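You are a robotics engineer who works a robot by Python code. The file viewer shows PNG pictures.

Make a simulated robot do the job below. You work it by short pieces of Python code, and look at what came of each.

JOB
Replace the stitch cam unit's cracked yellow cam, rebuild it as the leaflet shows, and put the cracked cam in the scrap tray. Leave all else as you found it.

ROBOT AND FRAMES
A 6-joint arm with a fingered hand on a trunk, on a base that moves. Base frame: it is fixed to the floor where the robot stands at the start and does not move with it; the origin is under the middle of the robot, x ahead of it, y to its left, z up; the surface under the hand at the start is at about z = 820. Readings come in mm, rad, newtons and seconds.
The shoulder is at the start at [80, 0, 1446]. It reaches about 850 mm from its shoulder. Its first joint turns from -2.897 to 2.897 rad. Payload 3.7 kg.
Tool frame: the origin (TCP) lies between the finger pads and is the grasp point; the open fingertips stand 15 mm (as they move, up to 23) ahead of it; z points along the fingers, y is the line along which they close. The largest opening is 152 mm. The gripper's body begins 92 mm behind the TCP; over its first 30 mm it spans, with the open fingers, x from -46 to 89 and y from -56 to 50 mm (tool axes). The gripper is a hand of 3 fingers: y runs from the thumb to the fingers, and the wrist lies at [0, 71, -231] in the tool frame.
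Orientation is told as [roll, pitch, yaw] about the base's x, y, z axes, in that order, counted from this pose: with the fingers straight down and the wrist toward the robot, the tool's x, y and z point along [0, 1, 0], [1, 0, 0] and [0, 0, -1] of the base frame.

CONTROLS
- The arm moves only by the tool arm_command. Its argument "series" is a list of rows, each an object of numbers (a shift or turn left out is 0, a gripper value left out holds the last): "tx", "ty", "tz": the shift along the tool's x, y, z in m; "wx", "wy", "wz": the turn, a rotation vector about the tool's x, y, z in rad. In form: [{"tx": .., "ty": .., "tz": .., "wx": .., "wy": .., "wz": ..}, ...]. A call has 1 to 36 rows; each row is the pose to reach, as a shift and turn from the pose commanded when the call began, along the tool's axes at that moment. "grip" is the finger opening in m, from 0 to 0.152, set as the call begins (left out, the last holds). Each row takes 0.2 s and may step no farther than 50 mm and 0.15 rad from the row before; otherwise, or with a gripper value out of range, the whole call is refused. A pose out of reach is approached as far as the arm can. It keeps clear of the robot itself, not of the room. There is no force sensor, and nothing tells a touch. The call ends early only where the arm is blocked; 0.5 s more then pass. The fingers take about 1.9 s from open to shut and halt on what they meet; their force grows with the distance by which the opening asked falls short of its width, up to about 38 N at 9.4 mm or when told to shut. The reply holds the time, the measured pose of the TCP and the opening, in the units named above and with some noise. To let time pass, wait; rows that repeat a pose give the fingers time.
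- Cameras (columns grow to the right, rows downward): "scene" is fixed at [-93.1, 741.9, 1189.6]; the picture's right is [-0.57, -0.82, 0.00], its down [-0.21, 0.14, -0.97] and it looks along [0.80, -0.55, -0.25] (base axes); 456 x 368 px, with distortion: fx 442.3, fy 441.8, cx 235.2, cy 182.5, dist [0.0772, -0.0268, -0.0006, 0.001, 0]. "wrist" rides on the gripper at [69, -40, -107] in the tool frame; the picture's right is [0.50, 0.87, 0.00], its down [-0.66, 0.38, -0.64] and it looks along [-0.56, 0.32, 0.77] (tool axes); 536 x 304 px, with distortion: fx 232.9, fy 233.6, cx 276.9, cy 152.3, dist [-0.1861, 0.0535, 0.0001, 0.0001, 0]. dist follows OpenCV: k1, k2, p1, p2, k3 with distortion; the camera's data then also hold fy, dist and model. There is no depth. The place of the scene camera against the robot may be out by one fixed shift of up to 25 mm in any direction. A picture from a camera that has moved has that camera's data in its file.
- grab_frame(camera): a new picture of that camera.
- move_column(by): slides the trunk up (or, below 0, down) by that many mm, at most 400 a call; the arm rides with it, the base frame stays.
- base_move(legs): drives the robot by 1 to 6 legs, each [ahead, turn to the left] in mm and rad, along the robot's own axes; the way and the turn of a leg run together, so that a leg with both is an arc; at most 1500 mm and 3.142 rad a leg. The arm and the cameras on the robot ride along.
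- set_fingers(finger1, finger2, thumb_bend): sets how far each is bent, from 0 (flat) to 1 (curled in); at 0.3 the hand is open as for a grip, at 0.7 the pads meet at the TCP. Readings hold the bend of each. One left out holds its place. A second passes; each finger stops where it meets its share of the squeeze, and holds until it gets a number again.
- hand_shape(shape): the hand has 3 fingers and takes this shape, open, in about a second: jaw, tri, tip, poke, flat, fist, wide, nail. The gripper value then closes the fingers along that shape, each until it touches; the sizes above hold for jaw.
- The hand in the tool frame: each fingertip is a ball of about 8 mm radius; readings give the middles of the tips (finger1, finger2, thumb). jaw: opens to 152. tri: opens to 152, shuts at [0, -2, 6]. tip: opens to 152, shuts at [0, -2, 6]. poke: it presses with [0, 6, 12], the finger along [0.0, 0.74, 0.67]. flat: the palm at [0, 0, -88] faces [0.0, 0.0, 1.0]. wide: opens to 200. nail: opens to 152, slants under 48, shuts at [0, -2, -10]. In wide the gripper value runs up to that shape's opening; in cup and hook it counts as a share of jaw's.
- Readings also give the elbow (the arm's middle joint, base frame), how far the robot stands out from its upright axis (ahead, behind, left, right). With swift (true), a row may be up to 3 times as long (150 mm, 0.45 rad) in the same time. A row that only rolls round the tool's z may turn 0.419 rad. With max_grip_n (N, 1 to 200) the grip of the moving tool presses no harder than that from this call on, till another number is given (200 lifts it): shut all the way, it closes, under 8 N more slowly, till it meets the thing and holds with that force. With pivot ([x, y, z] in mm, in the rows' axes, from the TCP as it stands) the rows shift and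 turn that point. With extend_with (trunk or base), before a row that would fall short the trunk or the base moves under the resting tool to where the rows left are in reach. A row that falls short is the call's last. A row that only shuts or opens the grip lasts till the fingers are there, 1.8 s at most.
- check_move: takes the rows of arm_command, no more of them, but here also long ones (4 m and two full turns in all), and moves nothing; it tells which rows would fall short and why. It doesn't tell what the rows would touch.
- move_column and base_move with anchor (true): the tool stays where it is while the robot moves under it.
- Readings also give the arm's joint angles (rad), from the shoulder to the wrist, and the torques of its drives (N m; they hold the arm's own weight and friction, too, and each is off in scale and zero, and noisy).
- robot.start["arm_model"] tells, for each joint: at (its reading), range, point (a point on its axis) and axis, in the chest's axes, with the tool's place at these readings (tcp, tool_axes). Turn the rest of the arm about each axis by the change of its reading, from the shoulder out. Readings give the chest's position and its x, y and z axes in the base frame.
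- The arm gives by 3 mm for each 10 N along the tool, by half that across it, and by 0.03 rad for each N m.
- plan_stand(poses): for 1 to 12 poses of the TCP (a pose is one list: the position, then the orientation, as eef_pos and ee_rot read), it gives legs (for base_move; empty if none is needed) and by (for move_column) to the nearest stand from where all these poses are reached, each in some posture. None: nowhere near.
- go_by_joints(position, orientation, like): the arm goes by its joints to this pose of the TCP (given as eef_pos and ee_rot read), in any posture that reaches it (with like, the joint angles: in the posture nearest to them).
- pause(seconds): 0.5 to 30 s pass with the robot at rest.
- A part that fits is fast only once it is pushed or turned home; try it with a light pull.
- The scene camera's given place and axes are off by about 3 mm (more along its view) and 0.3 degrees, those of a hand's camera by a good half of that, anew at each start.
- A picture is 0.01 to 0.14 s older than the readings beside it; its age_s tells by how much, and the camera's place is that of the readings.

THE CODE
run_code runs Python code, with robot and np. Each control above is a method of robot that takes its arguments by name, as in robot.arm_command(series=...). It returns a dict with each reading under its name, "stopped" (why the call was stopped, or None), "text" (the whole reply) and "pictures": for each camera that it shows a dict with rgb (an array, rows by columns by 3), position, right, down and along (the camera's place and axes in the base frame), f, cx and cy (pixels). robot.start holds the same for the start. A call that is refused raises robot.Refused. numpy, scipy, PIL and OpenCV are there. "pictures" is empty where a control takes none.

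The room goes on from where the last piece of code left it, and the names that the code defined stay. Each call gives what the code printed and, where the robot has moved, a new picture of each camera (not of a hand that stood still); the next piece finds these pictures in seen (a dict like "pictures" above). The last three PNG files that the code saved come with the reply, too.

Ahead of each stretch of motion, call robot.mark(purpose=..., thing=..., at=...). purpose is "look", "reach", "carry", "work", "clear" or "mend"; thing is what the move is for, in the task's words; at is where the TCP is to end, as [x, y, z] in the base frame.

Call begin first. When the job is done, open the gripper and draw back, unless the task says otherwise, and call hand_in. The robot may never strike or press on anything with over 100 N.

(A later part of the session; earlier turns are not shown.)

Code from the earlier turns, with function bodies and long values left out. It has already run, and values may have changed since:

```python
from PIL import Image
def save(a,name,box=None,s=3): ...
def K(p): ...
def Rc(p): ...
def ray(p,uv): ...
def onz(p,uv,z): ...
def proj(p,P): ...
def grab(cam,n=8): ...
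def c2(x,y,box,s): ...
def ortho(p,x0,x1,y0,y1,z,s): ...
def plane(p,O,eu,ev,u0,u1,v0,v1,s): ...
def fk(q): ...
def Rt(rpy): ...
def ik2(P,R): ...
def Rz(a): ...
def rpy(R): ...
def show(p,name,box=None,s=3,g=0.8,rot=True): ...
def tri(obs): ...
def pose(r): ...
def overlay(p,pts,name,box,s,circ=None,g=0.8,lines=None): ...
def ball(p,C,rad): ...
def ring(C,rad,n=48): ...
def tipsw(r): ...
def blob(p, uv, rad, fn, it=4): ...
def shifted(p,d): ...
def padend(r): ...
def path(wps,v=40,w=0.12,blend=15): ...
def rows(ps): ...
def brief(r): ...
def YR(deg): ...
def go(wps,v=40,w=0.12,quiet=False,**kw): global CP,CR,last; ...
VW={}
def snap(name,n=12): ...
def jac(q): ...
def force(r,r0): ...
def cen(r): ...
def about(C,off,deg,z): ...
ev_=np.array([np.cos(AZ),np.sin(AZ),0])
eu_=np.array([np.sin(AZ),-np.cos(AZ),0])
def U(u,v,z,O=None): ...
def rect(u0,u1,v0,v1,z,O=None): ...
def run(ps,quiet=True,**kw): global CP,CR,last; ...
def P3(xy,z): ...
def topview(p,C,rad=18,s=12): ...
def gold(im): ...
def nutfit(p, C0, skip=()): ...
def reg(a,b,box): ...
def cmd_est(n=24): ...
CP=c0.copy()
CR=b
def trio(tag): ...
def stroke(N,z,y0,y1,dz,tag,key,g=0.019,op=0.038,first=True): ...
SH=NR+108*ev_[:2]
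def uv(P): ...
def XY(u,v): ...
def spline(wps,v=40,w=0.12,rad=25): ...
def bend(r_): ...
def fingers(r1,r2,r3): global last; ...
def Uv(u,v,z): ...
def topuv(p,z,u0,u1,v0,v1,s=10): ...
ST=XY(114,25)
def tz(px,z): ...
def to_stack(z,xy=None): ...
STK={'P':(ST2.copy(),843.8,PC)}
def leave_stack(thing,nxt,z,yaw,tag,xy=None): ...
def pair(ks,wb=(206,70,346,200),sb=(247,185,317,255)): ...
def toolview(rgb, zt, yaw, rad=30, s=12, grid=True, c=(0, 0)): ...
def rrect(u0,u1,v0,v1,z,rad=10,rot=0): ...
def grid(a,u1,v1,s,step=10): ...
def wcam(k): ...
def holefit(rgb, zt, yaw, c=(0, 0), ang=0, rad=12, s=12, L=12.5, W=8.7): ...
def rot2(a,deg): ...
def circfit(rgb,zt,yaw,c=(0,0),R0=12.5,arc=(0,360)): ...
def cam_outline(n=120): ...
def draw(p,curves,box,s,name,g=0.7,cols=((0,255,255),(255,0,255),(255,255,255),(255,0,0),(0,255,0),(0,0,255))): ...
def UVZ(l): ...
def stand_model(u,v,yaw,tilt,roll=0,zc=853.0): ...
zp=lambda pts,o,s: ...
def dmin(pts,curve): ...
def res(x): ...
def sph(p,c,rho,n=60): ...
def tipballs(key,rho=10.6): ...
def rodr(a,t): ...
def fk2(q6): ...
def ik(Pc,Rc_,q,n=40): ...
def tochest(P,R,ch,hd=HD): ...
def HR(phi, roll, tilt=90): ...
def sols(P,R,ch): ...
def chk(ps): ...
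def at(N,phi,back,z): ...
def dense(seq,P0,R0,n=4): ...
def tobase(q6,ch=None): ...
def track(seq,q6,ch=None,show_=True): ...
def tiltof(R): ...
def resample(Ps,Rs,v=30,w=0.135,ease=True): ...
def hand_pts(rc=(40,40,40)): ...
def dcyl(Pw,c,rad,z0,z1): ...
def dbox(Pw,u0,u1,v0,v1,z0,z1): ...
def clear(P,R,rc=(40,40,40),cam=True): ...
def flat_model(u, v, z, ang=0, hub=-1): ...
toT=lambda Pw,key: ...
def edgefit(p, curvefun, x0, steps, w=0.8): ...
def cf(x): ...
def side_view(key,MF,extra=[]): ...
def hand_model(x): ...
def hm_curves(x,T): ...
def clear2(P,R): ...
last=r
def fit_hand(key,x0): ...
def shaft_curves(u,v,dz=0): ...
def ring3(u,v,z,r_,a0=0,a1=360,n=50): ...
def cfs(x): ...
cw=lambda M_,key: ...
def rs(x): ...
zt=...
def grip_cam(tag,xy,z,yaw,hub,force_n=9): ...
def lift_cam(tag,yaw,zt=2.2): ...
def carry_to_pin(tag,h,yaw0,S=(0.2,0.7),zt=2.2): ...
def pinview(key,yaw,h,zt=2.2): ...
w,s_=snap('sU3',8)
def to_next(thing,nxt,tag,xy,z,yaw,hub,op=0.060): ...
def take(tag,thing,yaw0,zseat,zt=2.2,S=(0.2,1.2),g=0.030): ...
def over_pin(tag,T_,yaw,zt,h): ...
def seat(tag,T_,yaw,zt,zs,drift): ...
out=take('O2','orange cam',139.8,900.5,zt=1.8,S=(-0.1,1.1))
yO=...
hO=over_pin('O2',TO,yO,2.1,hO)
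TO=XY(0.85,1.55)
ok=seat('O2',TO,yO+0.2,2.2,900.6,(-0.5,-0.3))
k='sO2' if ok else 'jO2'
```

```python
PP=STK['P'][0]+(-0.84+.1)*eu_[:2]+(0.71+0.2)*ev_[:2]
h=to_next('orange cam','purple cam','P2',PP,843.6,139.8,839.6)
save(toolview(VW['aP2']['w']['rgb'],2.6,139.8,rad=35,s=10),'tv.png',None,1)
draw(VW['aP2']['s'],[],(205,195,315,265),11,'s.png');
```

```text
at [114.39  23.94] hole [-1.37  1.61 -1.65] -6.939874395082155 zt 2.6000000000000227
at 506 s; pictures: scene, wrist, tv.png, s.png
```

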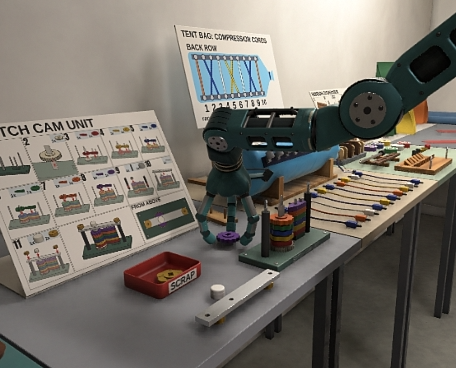

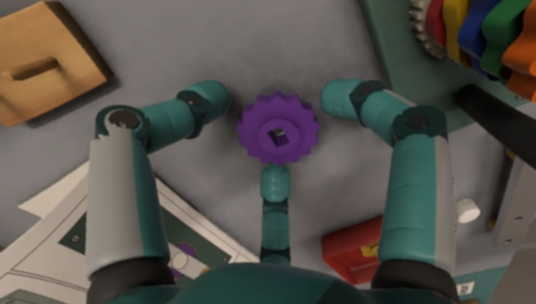

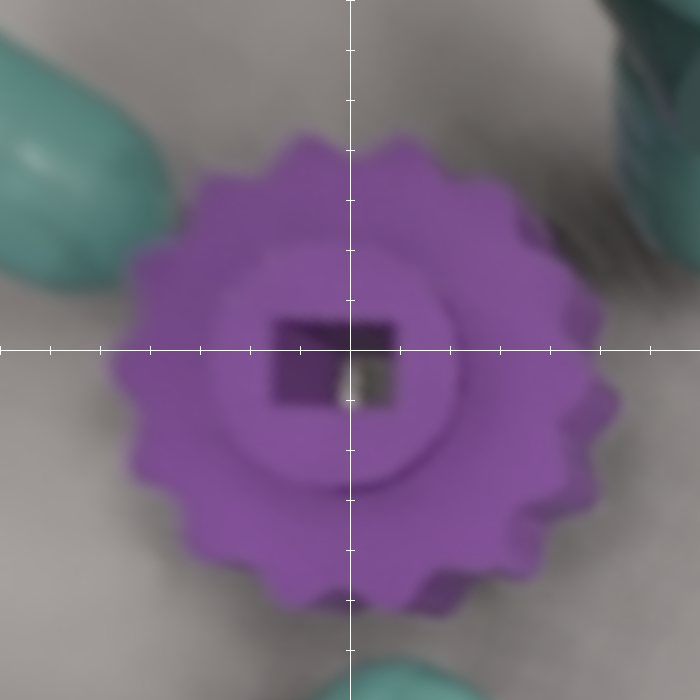

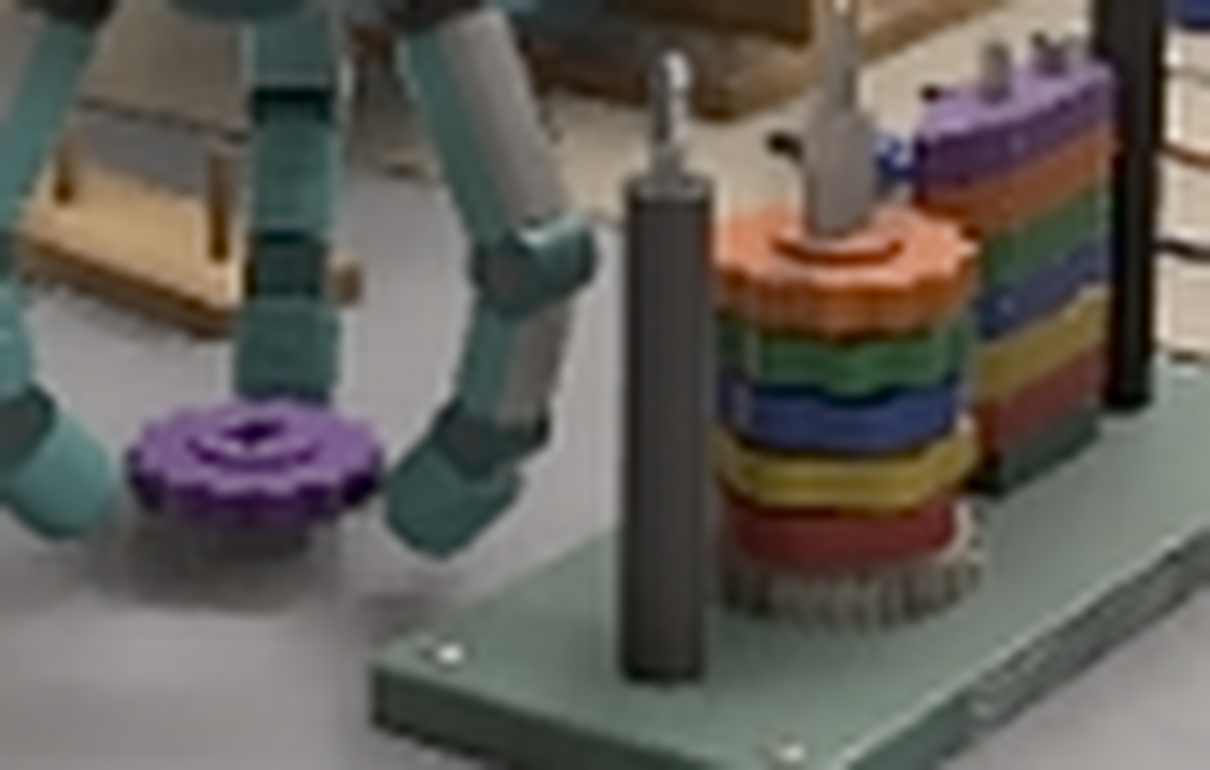

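```python
out=take('P2','purple cam',139.8,911.5,zt=2.1,S=(0.1,1.1))
if out:
    TP,yP,hP=out;save(pinview('hP2',yP,hP,2.1),'w.png',None,1);draw(VW['hP2']['s'],[],(255,170,315,230),14,'s.png');print(uv(TP))
```

```text
gripped [-0.73 -0.54 -3.89] [[25.7, 15.1, 4.8], [-26.8, 15.2, 5.2], [0.2, -29.7, 4.5]] 47.4
lifted [-0.68 -0.48 -3.93] -7.227860772134837 [[25.7, 15.1, 4.8], [-26.8, 15.2, 5.2], [0.2, -29.7, 4.5]] 47.4
hover [-0.52 -0.56  0.02] yaw 143.33476072939635
[0.75 1.62]
at 511 s; pictures: scene, wrist, w.png, s.png
```

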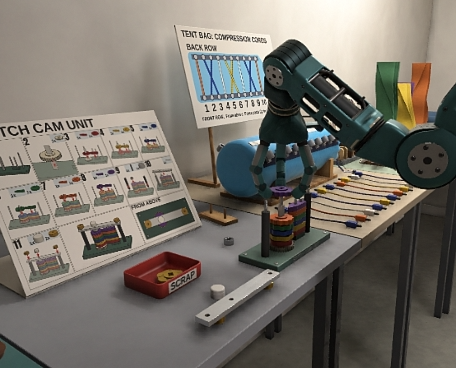

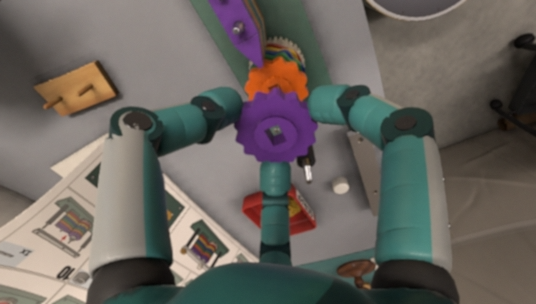

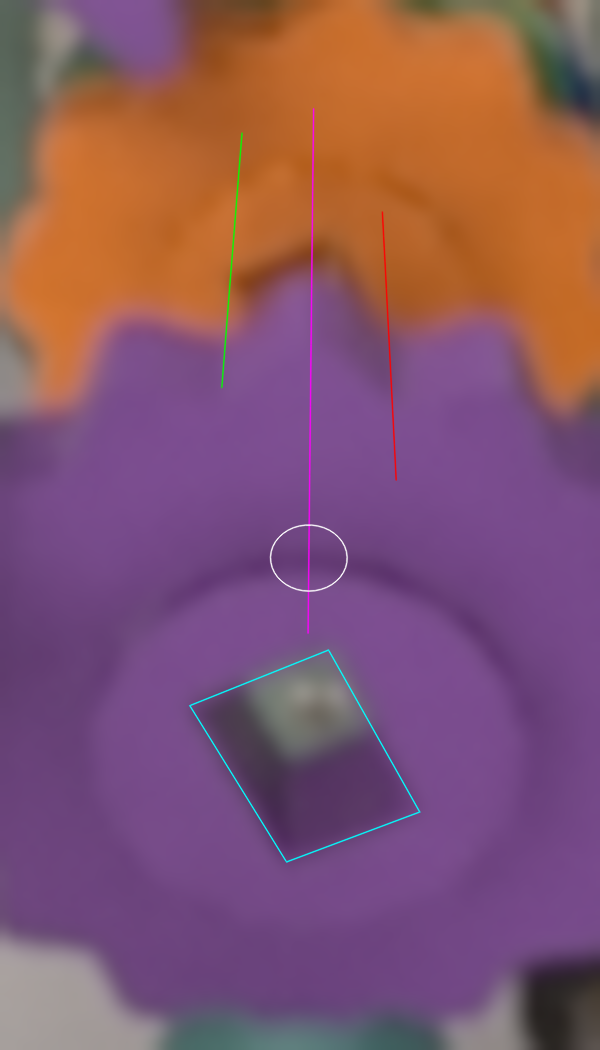

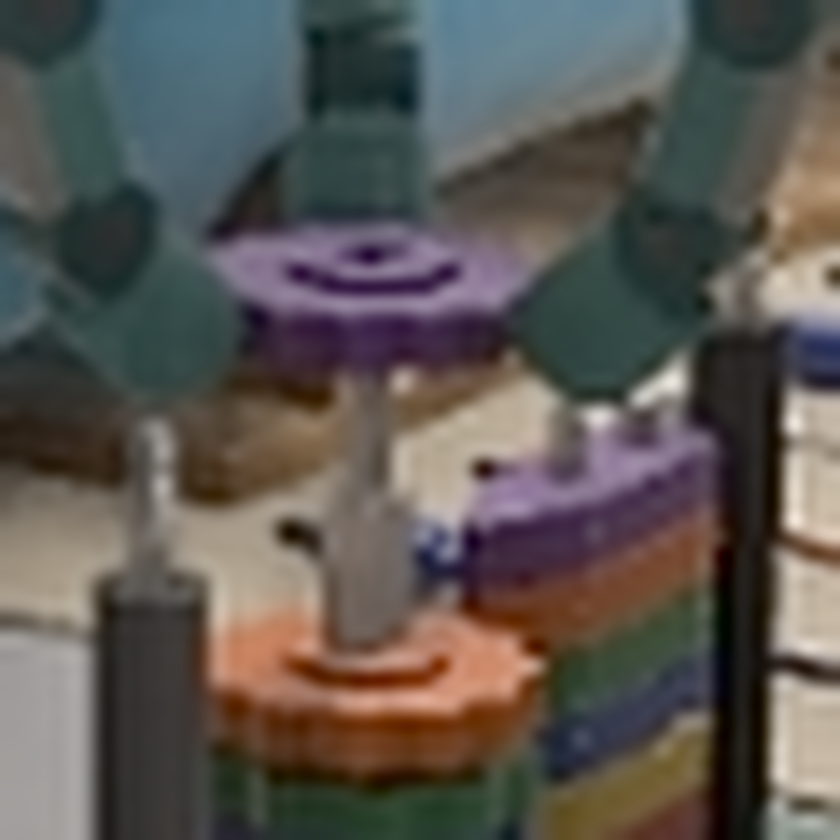

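```python
TP=XY(0.5,1.6);hP=over_pin('P2',TP,yP,2.0,hP)
```

```text
hole [-0.43 -0.22 -1.18] tcp [0.5 1.6]
at 512 s; pictures: scene, wrist, w.png, s.png
```

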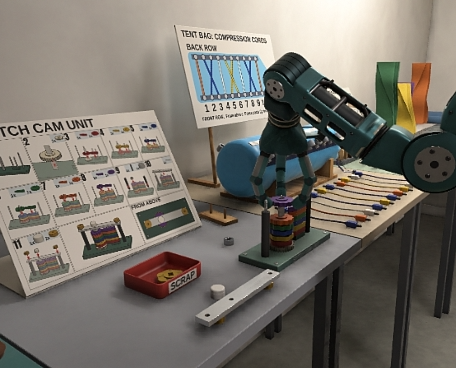

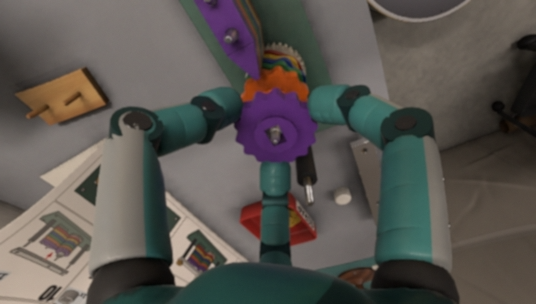

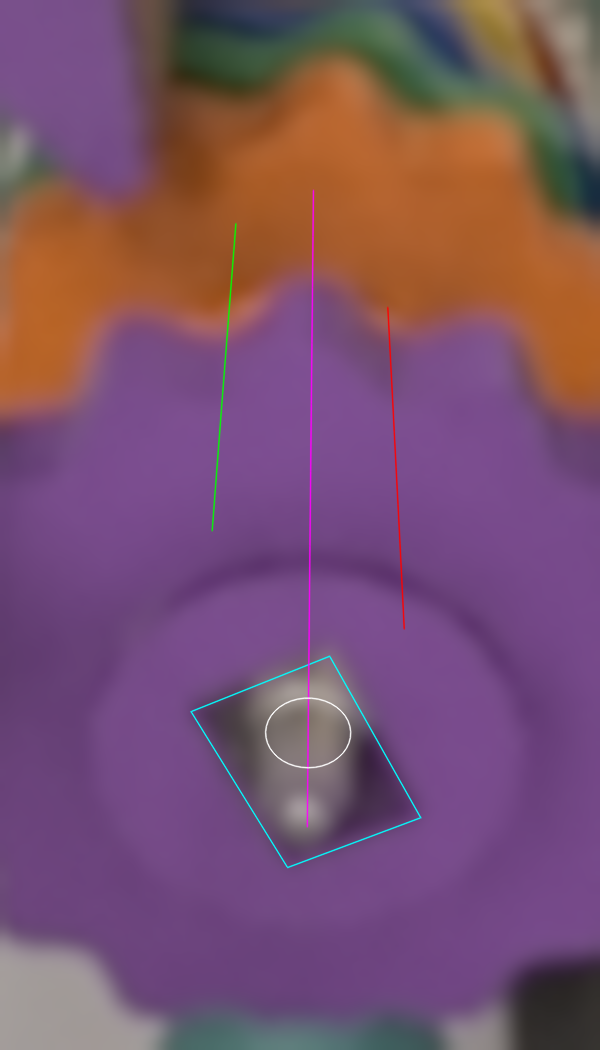

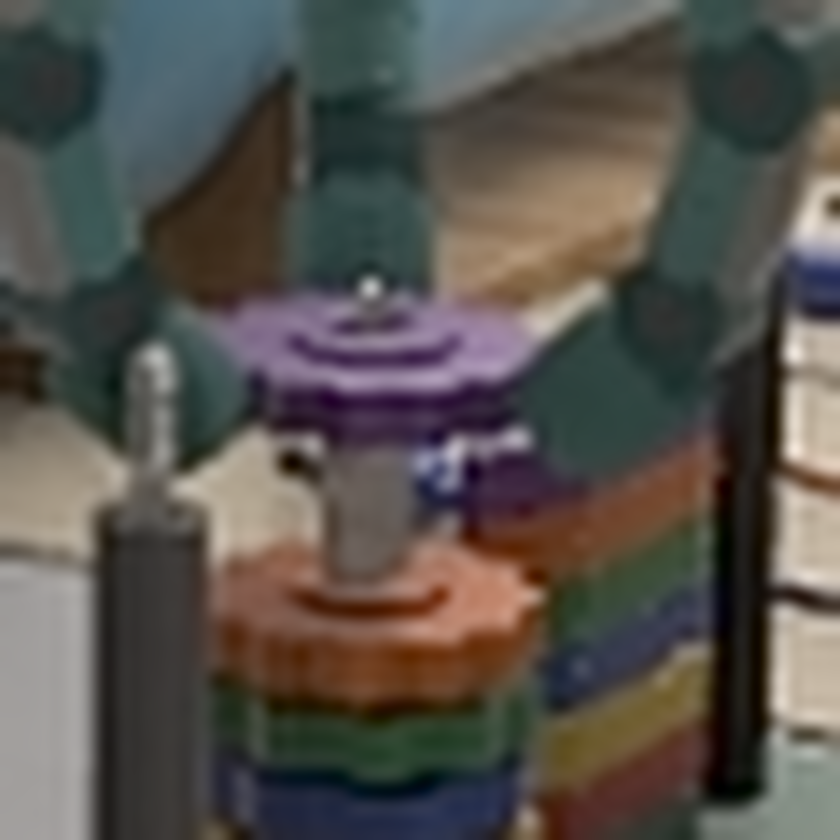

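```python
TP=XY(0.8,2.0)
ok=seat('P2',TP,yP,2.2,911.9,(-0.4,-0.3));k='sP2' if ok else 'jP2'
show(VW[k]['w'],'w.png',(190,50,370,200),6);draw(VW[k]['s'],[],(255,190,315,250),14,'s.png');
save(np.hstack([toolview(VW[k_]['w']['rgb'],zt_,138.8,rad=20,s=12) for k_,zt_ in(('pK',5.5),('upK',5.5),('pkK2',CP[2]*0+VW['pkK2']['CP'][2]-1.2-828.5))]),'tv.png',None,1)
print([(k_,VW[k_]['CP'],np.degrees(rpy(VW[k_]['CR']))[2]) for k_ in('aK','gK','pK','upK','pkK','pkK2')])
```

```text
flats F [ 0.57 -0.62 -1.5 ] [-0.26 -0.06  1.   -0.81] [[25.7, 15.1, 4.8], [-26.5, 14.9, 5.1], [0.2, -29.7, 4.5]]
seat F [ 0.13 -0.51 -0.57] [ 0.08  0.19 -1.2 ] [[25.9, 15.8, 5.5], [-26.5, 14.9, 5.1], [0.2, -29.7, 4.5]]
[('aK', array([562.98, 193.47, 927.  ]), np.float64(138.8)), ('gK', array([562.98, 193.47, 927.  ]), np.float64(138.8)), ('pK', array([562.98, 193.47, 932.  ]), np.float64(138.8)), ('upK', array([562.98, 193.47, 965.  ]), np.float64(138.8)), ('pkK', array([662.9 , 253.79, 836.  ]), np.float64(138.8)), ('pkK2', array([662.9 , 253.79, 880.  ]), np.float64(138.8))]
at 515 s; pictures: scene, wrist, w.png, s.png, tv.png
```

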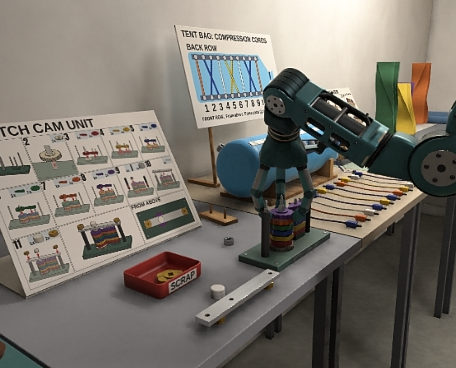

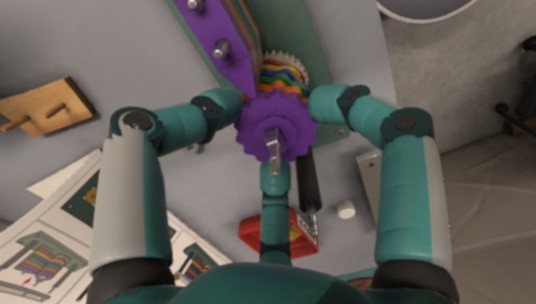

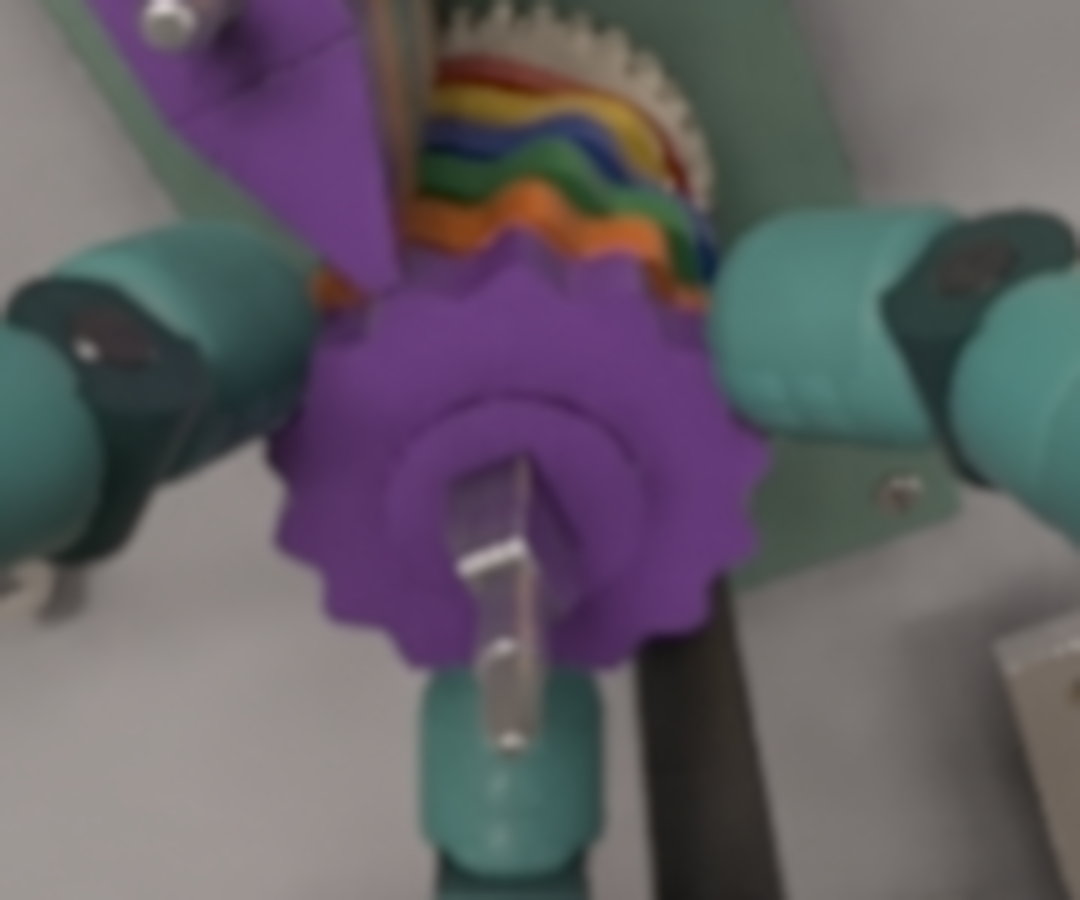

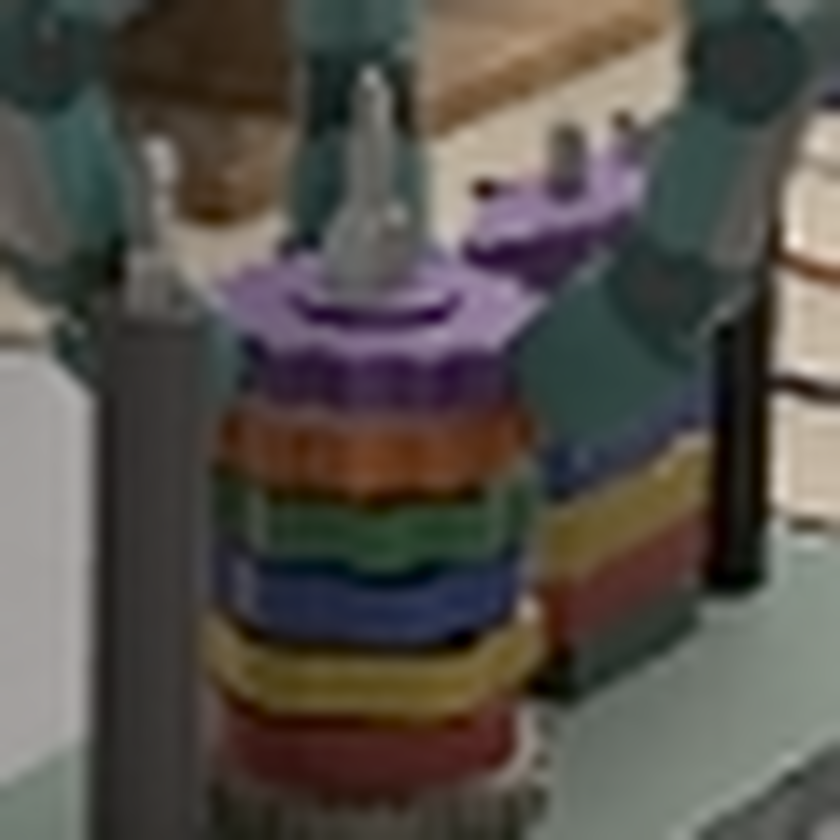

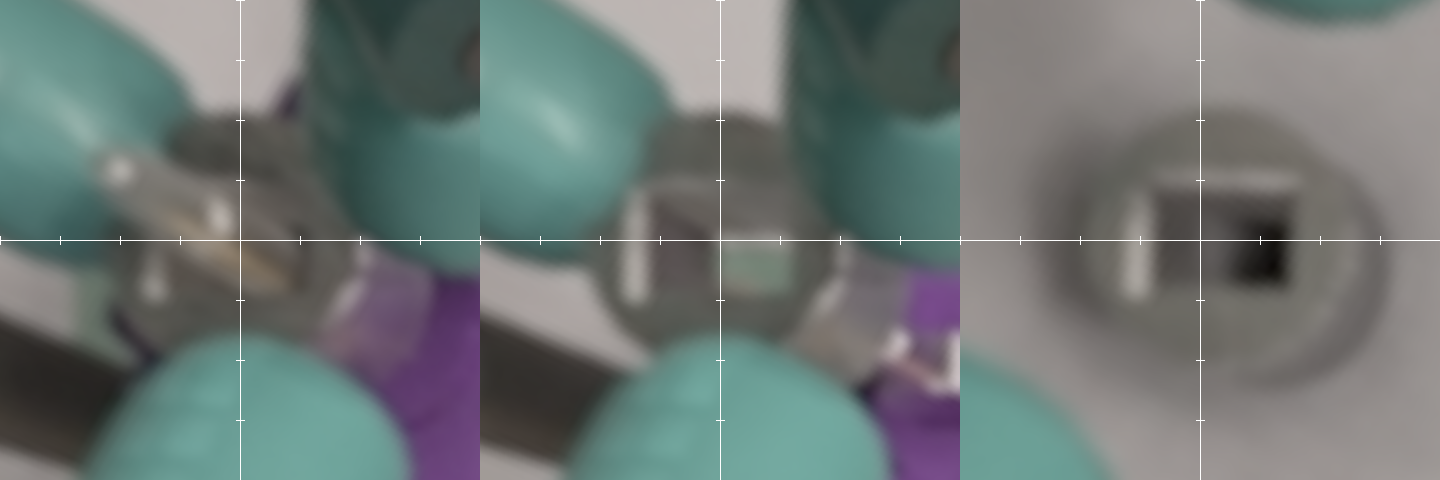

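```python
KK=ST+(-0.2)*eu_[:2]+(-1.0)*ev_[:2];s=CP[:2].copy();R0=CR.copy();RK=YR(139.8)
robot.mark(purpose='clear',thing='purple cam',at=P3(s,965).tolist())
run([(CP,CR),(CP,CR)],grip=0.058)
run(spline([(P3(s,924),R0,8),(P3(s,952),R0,26)]));snap('lvK2',6)
robot.mark(purpose='reach',thing='grey collar',at=P3(KK,837).tolist())
r=run(spline([(P3(s,968),R0,22),(P3(XY(85,17),968),RK,30),(P3(KK,925),RK,30),(P3(KK,862),RK,26),(P3(KK,848),RK,10),(P3(KK,841),RK,5)]),grip=0.038,quiet=False)
w,s_=snap('aK2',10);zt=841-1.3-828.5
print(holefit(w['rgb'],zt,139.8,L=14.5,W=10.7),circfit(w['rgb'],zt,139.8,R0=11))
save(toolview(w['rgb'],zt,139.8,rad=25,s=14),'tv.png',None,1)
draw(s_,[],(205,195,315,265),11,'s.png');
```

```text
Traceback (most recent call last):
  File "code166", line 6, in <module>
    r=run(spline([(P3(s,968),R0,22),(P3(XY(85,17),968),RK,30),(P3(KK,925),RK,30),(P3(KK,862),RK,26),(P3(KK,848),RK,10),(P3(KK,841),RK,5)]),grip=0.038,quiet=False)
  File "code21", line 9, in run
    if c.get('would fall short'): raise Exception(c['text'])
                                  ^^^^^^^^^^^^^^^^^^^^^^^^^^
Exception: would fall short: row 10, 11, 12, 13, 14, 15, 16, 17, 18, 19, 20, 21, 22, 23, 24, 25, 26, 27, 28, 29 (row 10: joint 6 at its end (1 is at the shoulder); short by 4.0 mm and 0.122 rad; another posture of the arm reaches the last pose; with extend_with the robot looks for a place from which the rows are in reach)
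fingertips at the last pose, as now bent (base frame): [[698.0, 242.0, 834.0], [636.0, 226.0, 834.0], [654.0, 288.0, 834.0]]
at 518 s; pictures: scene, wrist
```

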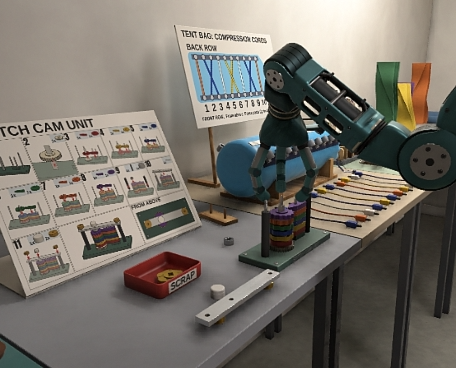

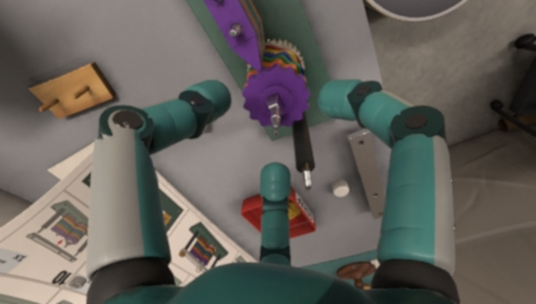

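```python
R0=np.array([[0,1,0],[1,0,0],[0,0,-1.]])
print(np.degrees(rpy(CR)), np.degrees(last['ee_rot']))
print(YR(143.3),CR)
print(KK,uv(KK))
RK=YR(139.8)
ps=spline([(P3(CP[:2],968),CR,22),(P3(XY(85,17),968),RK,30),(P3(KK,925),RK,30),(P3(KK,862),RK,26),(P3(KK,848),RK,10),(P3(KK,841),RK,5)])
print(len(ps),chk(ps))
for p,R in ps: print(uv(p),p[2],np.degrees(rpy(R)).round(1))
w,s_=snap('now',6);save(w,'w.png',None,2) if False else show(w,'w.png',None,2);show(s_,'s.png',(200,150,400,290),5)
```

```text
[  0.     0.   143.33] [  0.23   0.   143.35]
[[-0.6 -0.8  0. ]
 [-0.8  0.6  0. ]
 [ 0.   0.  -1. ]] [[-0.6 -0.8  0. ]
 [-0.8  0.6  0. ]
 [-0.   0.  -1. ]]
[663.03 252.77] [113.8  24. ]
11 None
[0.4 1.7] 960.4082899554354 [  0.    0.  143.3]
[21.01  5.43] 968.0 [  0.    0.  142.5]
[49.29 10.54] 968.0 [  0.    0.  141.3]
[77.19 15.71] 965.1436660105322 [  0.    0.  140.1]
[98.7  20.33] 947.5500026457223 [  0.    0.  139.8]
[110.81  23.27] 922.8336386988544 [  0.    0.  139.8]
[113.8  24. ] 897.0191522015244 [  0.    0.  139.8]
[113.8  24. ] 872.117883866085 [  0.    0.  139.8]
[113.8  24. ] 854.4110333467248 [  0.    0.  139.8]
[113.8  24. ] 846.0703170838599 [  0.    0.  139.8]
[113.8  24. ] 841.0 [  0.    0.  139.8]
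at 518 s; pictures: scene, wrist, w.png, s.png
```

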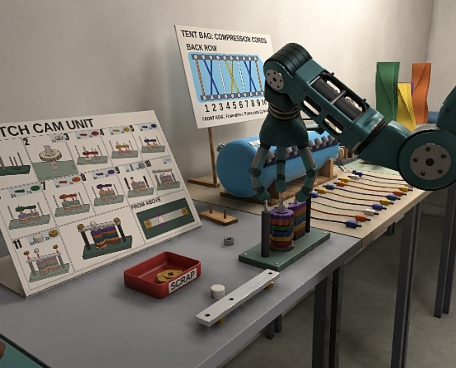

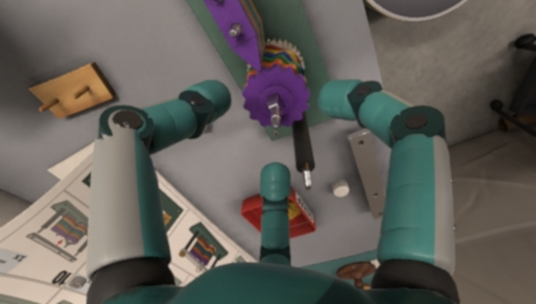

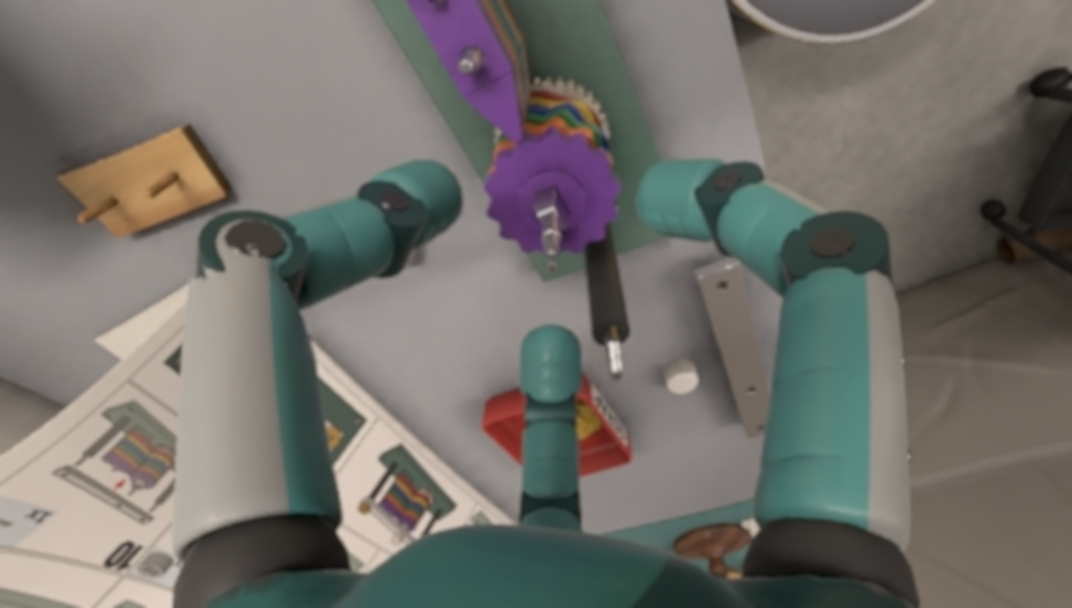

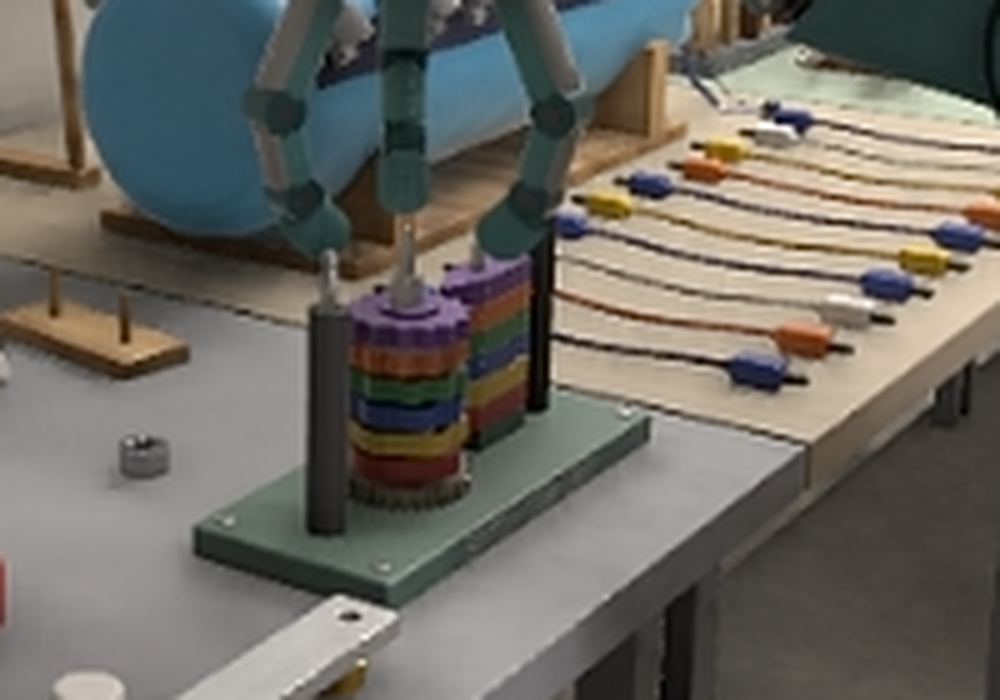

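```python
robot.mark(purpose='reach',thing='grey collar',at=P3(KK,837).tolist())
r=run(ps,grip=0.038);brief(r)
w,s_=snap('aK',8);zt=841-1.4-828.5
h,f=holefit(w['rgb'],zt,139.8);print(h,f)
print(circfit(w['rgb'],zt,139.8,R0=11.5))
Image.fromarray(toolview(w['rgb'],zt,139.8,rad=25,s=16)).save('w.png');show(s_,'s.png',(190,200,280,270),10)
```

```text
t 520.4 stop None eef [662.3, 254.0, 839.8] err [-0.73  1.23 -1.2 ] rot [0.001, 0.0, 2.442] w 40.5 
  tips [[23.7, 13.8, 6.5], [-23.3, 13.9, 6.8], [-0.3, -27.0, 5.7]] 
  tq [-0.41, 20.58, 0.57, 6.0, -0.33, 0.12, -0.08] q [-0.234, 0.723, 0.0, 0.789, -0.681, -1.311, -1.792]
[-0.88 -0.44 -1.37] -7.41114851880489
(array([-1.1 , -0.26]), np.float64(-3.987687124621305))
at 520 s; pictures: scene, wrist, w.png, s.png
```

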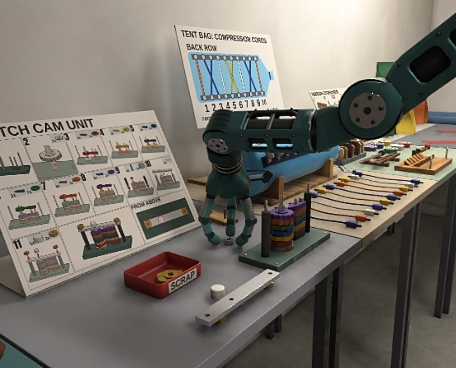

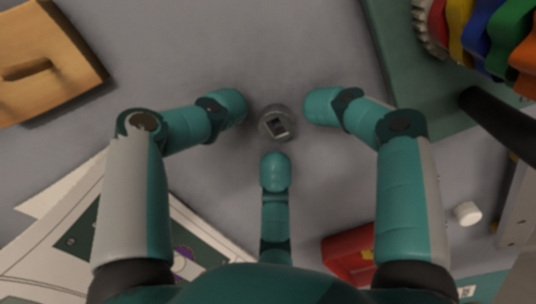

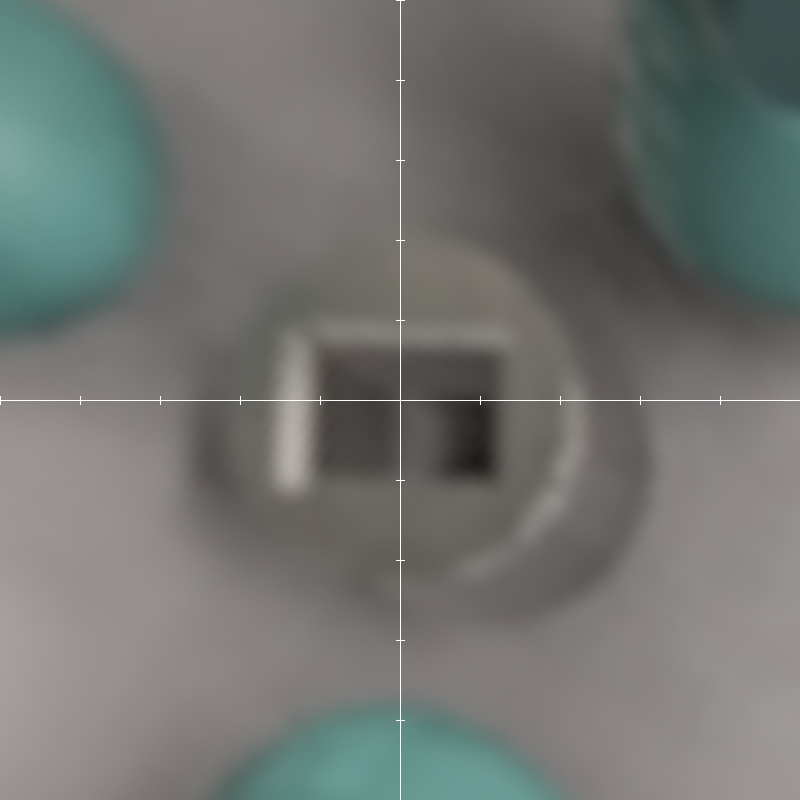

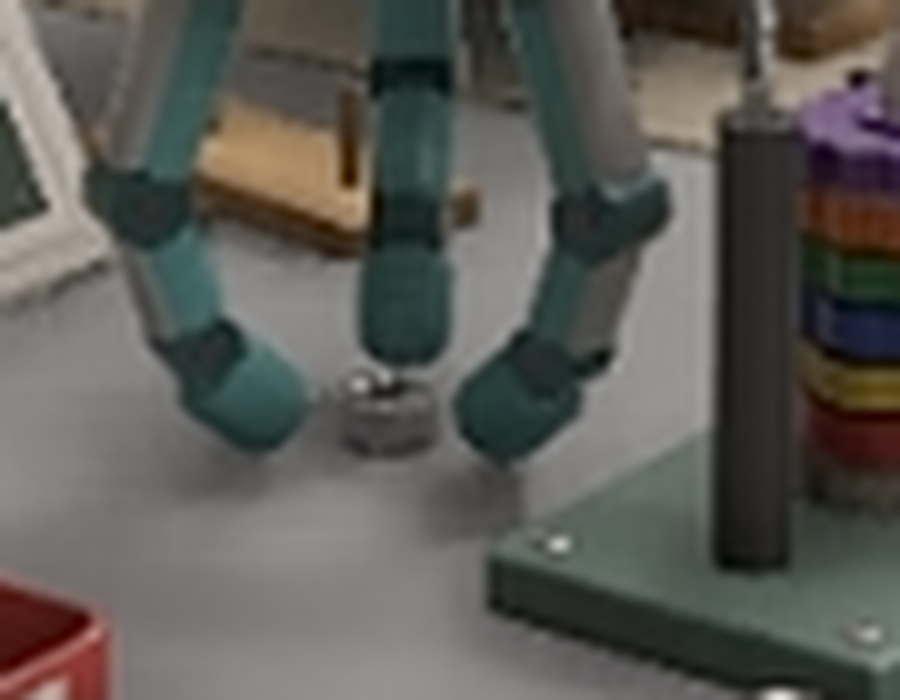

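```python
r_a=last
K2=KK+(-0.8)*eu_[:2]+(-0.1)*ev_[:2]
r=run(spline([(P3(K2,837.3),RK,2.5)],rad=1));print(force(r,r_a),np.array(r['eef_pos'])-CP,r['fingertips'])
r=run([(CP,CR)],grip=0.016,max_grip_n=8);brief(r);print(force(r,r_a))
w,s_=snap('gK2',8);zt=r['eef_pos'][2]-828.5;print(zt)
h0,f=holefit(w['rgb'],8.5,139.8);print(h0,f)
Image.fromarray(toolview(w['rgb'],8.5,139.8,rad=25,s=16)).save('w.png');show(s_,'s.png',(190,200,280,270),10)
```

```text
[ 0.32  0.01 -0.13] [ 0.69  0.68 -0.5 ] [[23.7, 13.8, 6.5], [-23.3, 13.9, 6.8], [-0.3, -27.0, 5.7]]
t 522.6 stop None eef [662.8, 253.1, 837.1] err [ 0.49  0.68 -0.2 ] rot [0.0, 0.0, 2.44] w 24.2 
  tips [[14.6, 7.8, 4.1], [-15.1, 8.0, 5.2], [-0.2, -17.6, 4.2]] 
  tq [-0.77, 20.18, 0.61, 5.68, -0.23, -0.05, -0.17] q [-0.234, 0.721, 0.0, 0.777, -0.682, -1.302, -1.784]
[-1.12 -0.05  0.15]
8.600000000000023
[ 0.46 -1.88 -3.68] -6.842224907702402
at 523 s; pictures: scene, wrist, w.png, s.png
```

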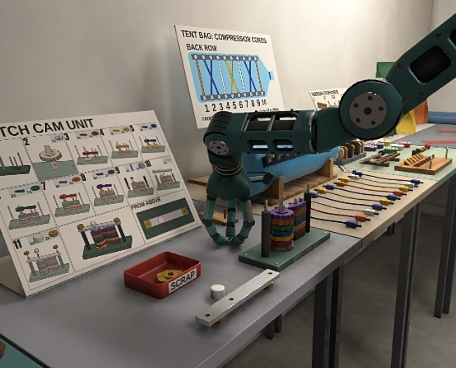

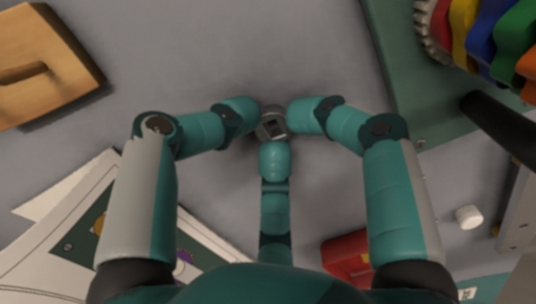

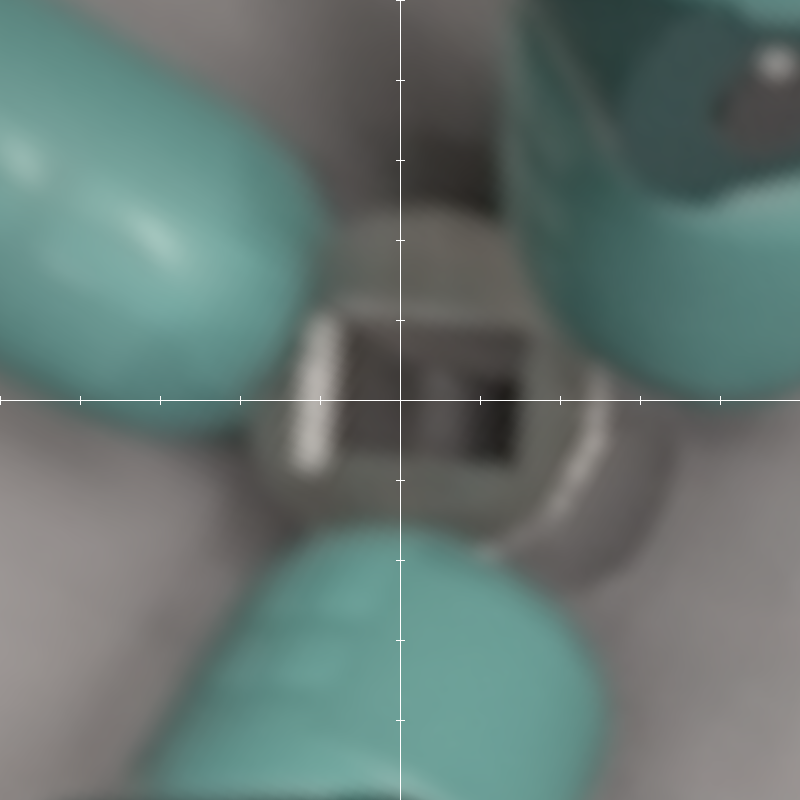

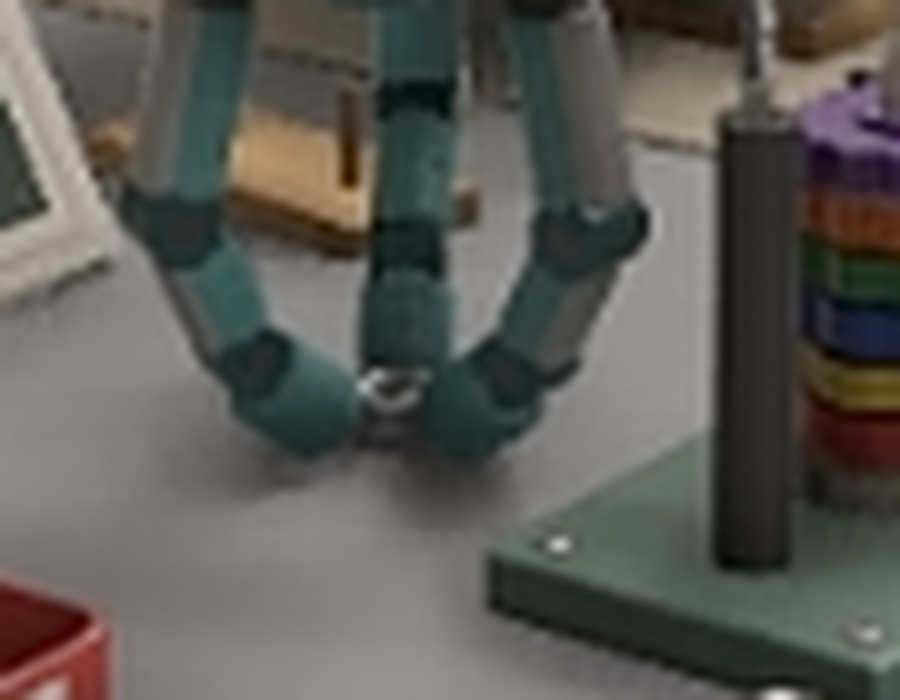

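```python
for k in VW:
    if 'K' in k: 
        r=VW[k]['r'];print(k,VW[k]['CP'],r['eef_pos'],r['gripper_width'],r['fingertips'],r['t'])
w,s_=snap('gK3',8);print(holefit(w['rgb'],8.5,139.8),reg(VW['gK2']['w']['rgb'],w['rgb'],(262,112,290,138)))
a=[]
for k,zt,y in(('pK',6,138.8),('gK3',8.5,139.8)):
    a.append(toolview(VW[k]['w']['rgb'],zt,y,rad=22,s=14));print(holefit(VW[k]['w']['rgb'],zt,y))
Image.fromarray(np.hstack(a)).save('w.png')
```

```text
hK [562.98 193.47 962.  ] [562.4, 192.2, 962.5] 51.7 [[29.0, 17.3, 6.9], [-28.5, 17.4, 6.4], [-0.1, -33.2, 5.9]] 301.3
aK [663.03 252.77 841.  ] [662.3, 254.0, 839.8] 40.5 [[23.7, 13.8, 6.5], [-23.3, 13.9, 6.8], [-0.3, -27.0, 5.7]] 520.4
gK [562.98 193.47 927.  ] [562.2, 193.7, 926.0] 25.2 [[14.2, 8.0, 3.6], [-14.9, 9.5, 4.5], [-0.1, -14.6, 2.6]] 304.0
pK [562.98 193.47 932.  ] [561.0, 193.2, 930.2] 24.6 [[14.2, 8.0, 3.6], [-14.9, 9.5, 4.5], [-0.1, -14.6, 2.6]] 304.9
mK [562.98 193.47 942.  ] [562.4, 192.6, 939.8] 24.7 [[14.2, 8.0, 3.6], [-14.9, 9.5, 4.5], [-0.1, -14.6, 2.6]] 305.8
upK [562.98 193.47 965.  ] [563.4, 193.7, 962.4] 24.7 [[14.2, 8.0, 3.6], [-14.9, 9.5, 4.5], [-0.1, -14.6, 2.6]] 307.1
pkK [662.9  253.79 836.  ] [663.2, 253.9, 834.9] 25.2 [[12.9, 8.0, 3.8], [-14.9, 9.5, 4.5], [-0.1, -14.6, 2.6]] 309.4
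pkK2 [662.9  253.79 880.  ] [661.9, 254.6, 879.3] 34.6 [[21.1, 11.2, 5.2], [-21.6, 11.8, 5.5], [-0.3, -24.8, 5.5]] 312.9
lvK2 [562.82 195.21 952.  ] [562.2, 195.5, 950.8] 58.3 [[32.4, 17.5, 6.2], [-31.9, 19.2, 6.2], [1.3, -37.4, 6.2]] 517.9
gK2 [662.31 252.42 837.3 ] [662.8, 253.1, 837.1] 24.2 [[14.6, 7.8, 4.1], [-15.1, 8.0, 5.2], [-0.2, -17.6, 4.2]] 522.6
(array([ 0.45, -1.87, -3.53]), np.float64(-6.821763833172253)) [ 0.   -0.    1.    0.05]
(array([ 0.87,  2.03, -7.51]), np.float64(-4.469880027117042))
(array([ 0.45, -1.87, -3.53]), np.float64(-6.821763833172253))
at 523 s; pictures: w.png
```

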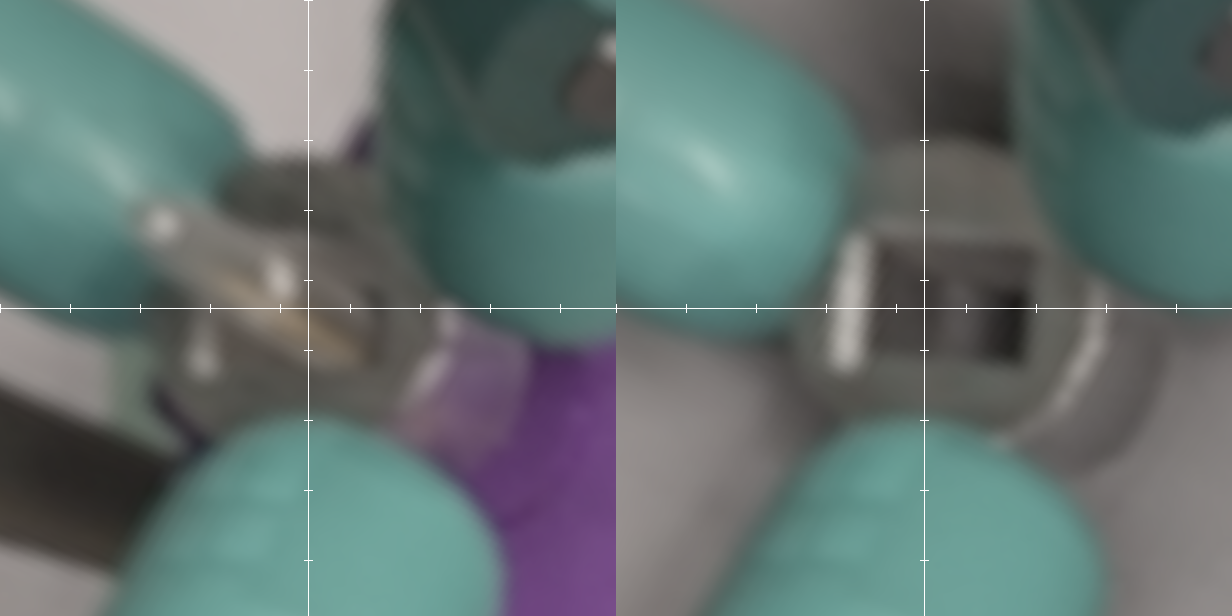

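```python
robot.mark(purpose='carry',thing='grey collar',at=P3(SH,929).tolist())
xy=CP[:2].copy()
r=run(spline([(P3(xy,842),RK,3),(P3(xy,850),RK,5)],rad=2));brief(r)
w,s_=snap('pK2',8);h1,f=holefit(w['rgb'],8.5,139.8,c=h0[:2],ang=h0[2]);print(h1,f,reg(VW['gK3']['w']['rgb'],w['rgb'],(266,114,286,134)))
Image.fromarray(toolview(w['rgb'],8.5,139.8,rad=25,s=16)).save('w.png');show(s_,'s.png',(190,200,280,270),10)
```

```text
t 523.7 stop None eef [662.0, 252.7, 848.2] err [-0.31  0.28 -1.8 ] rot [0.0, 0.0, 2.44] w 23.5 
  tips [[14.2, 7.5, 5.5], [-15.1, 8.0, 5.2], [-0.2, -17.6, 4.2]] 
  tq [-0.37, 21.03, 0.37, 5.3, -0.28, 0.1, -0.17] q [-0.234, 0.707, 0.0, 0.852, -0.672, -1.349, -1.824]
[ 0.23 -2.26 -3.84] -5.422493671971541 [ 0.43 -0.32  1.01 -3.48]
at 524 s; pictures: scene, wrist, w.png, s.png
```

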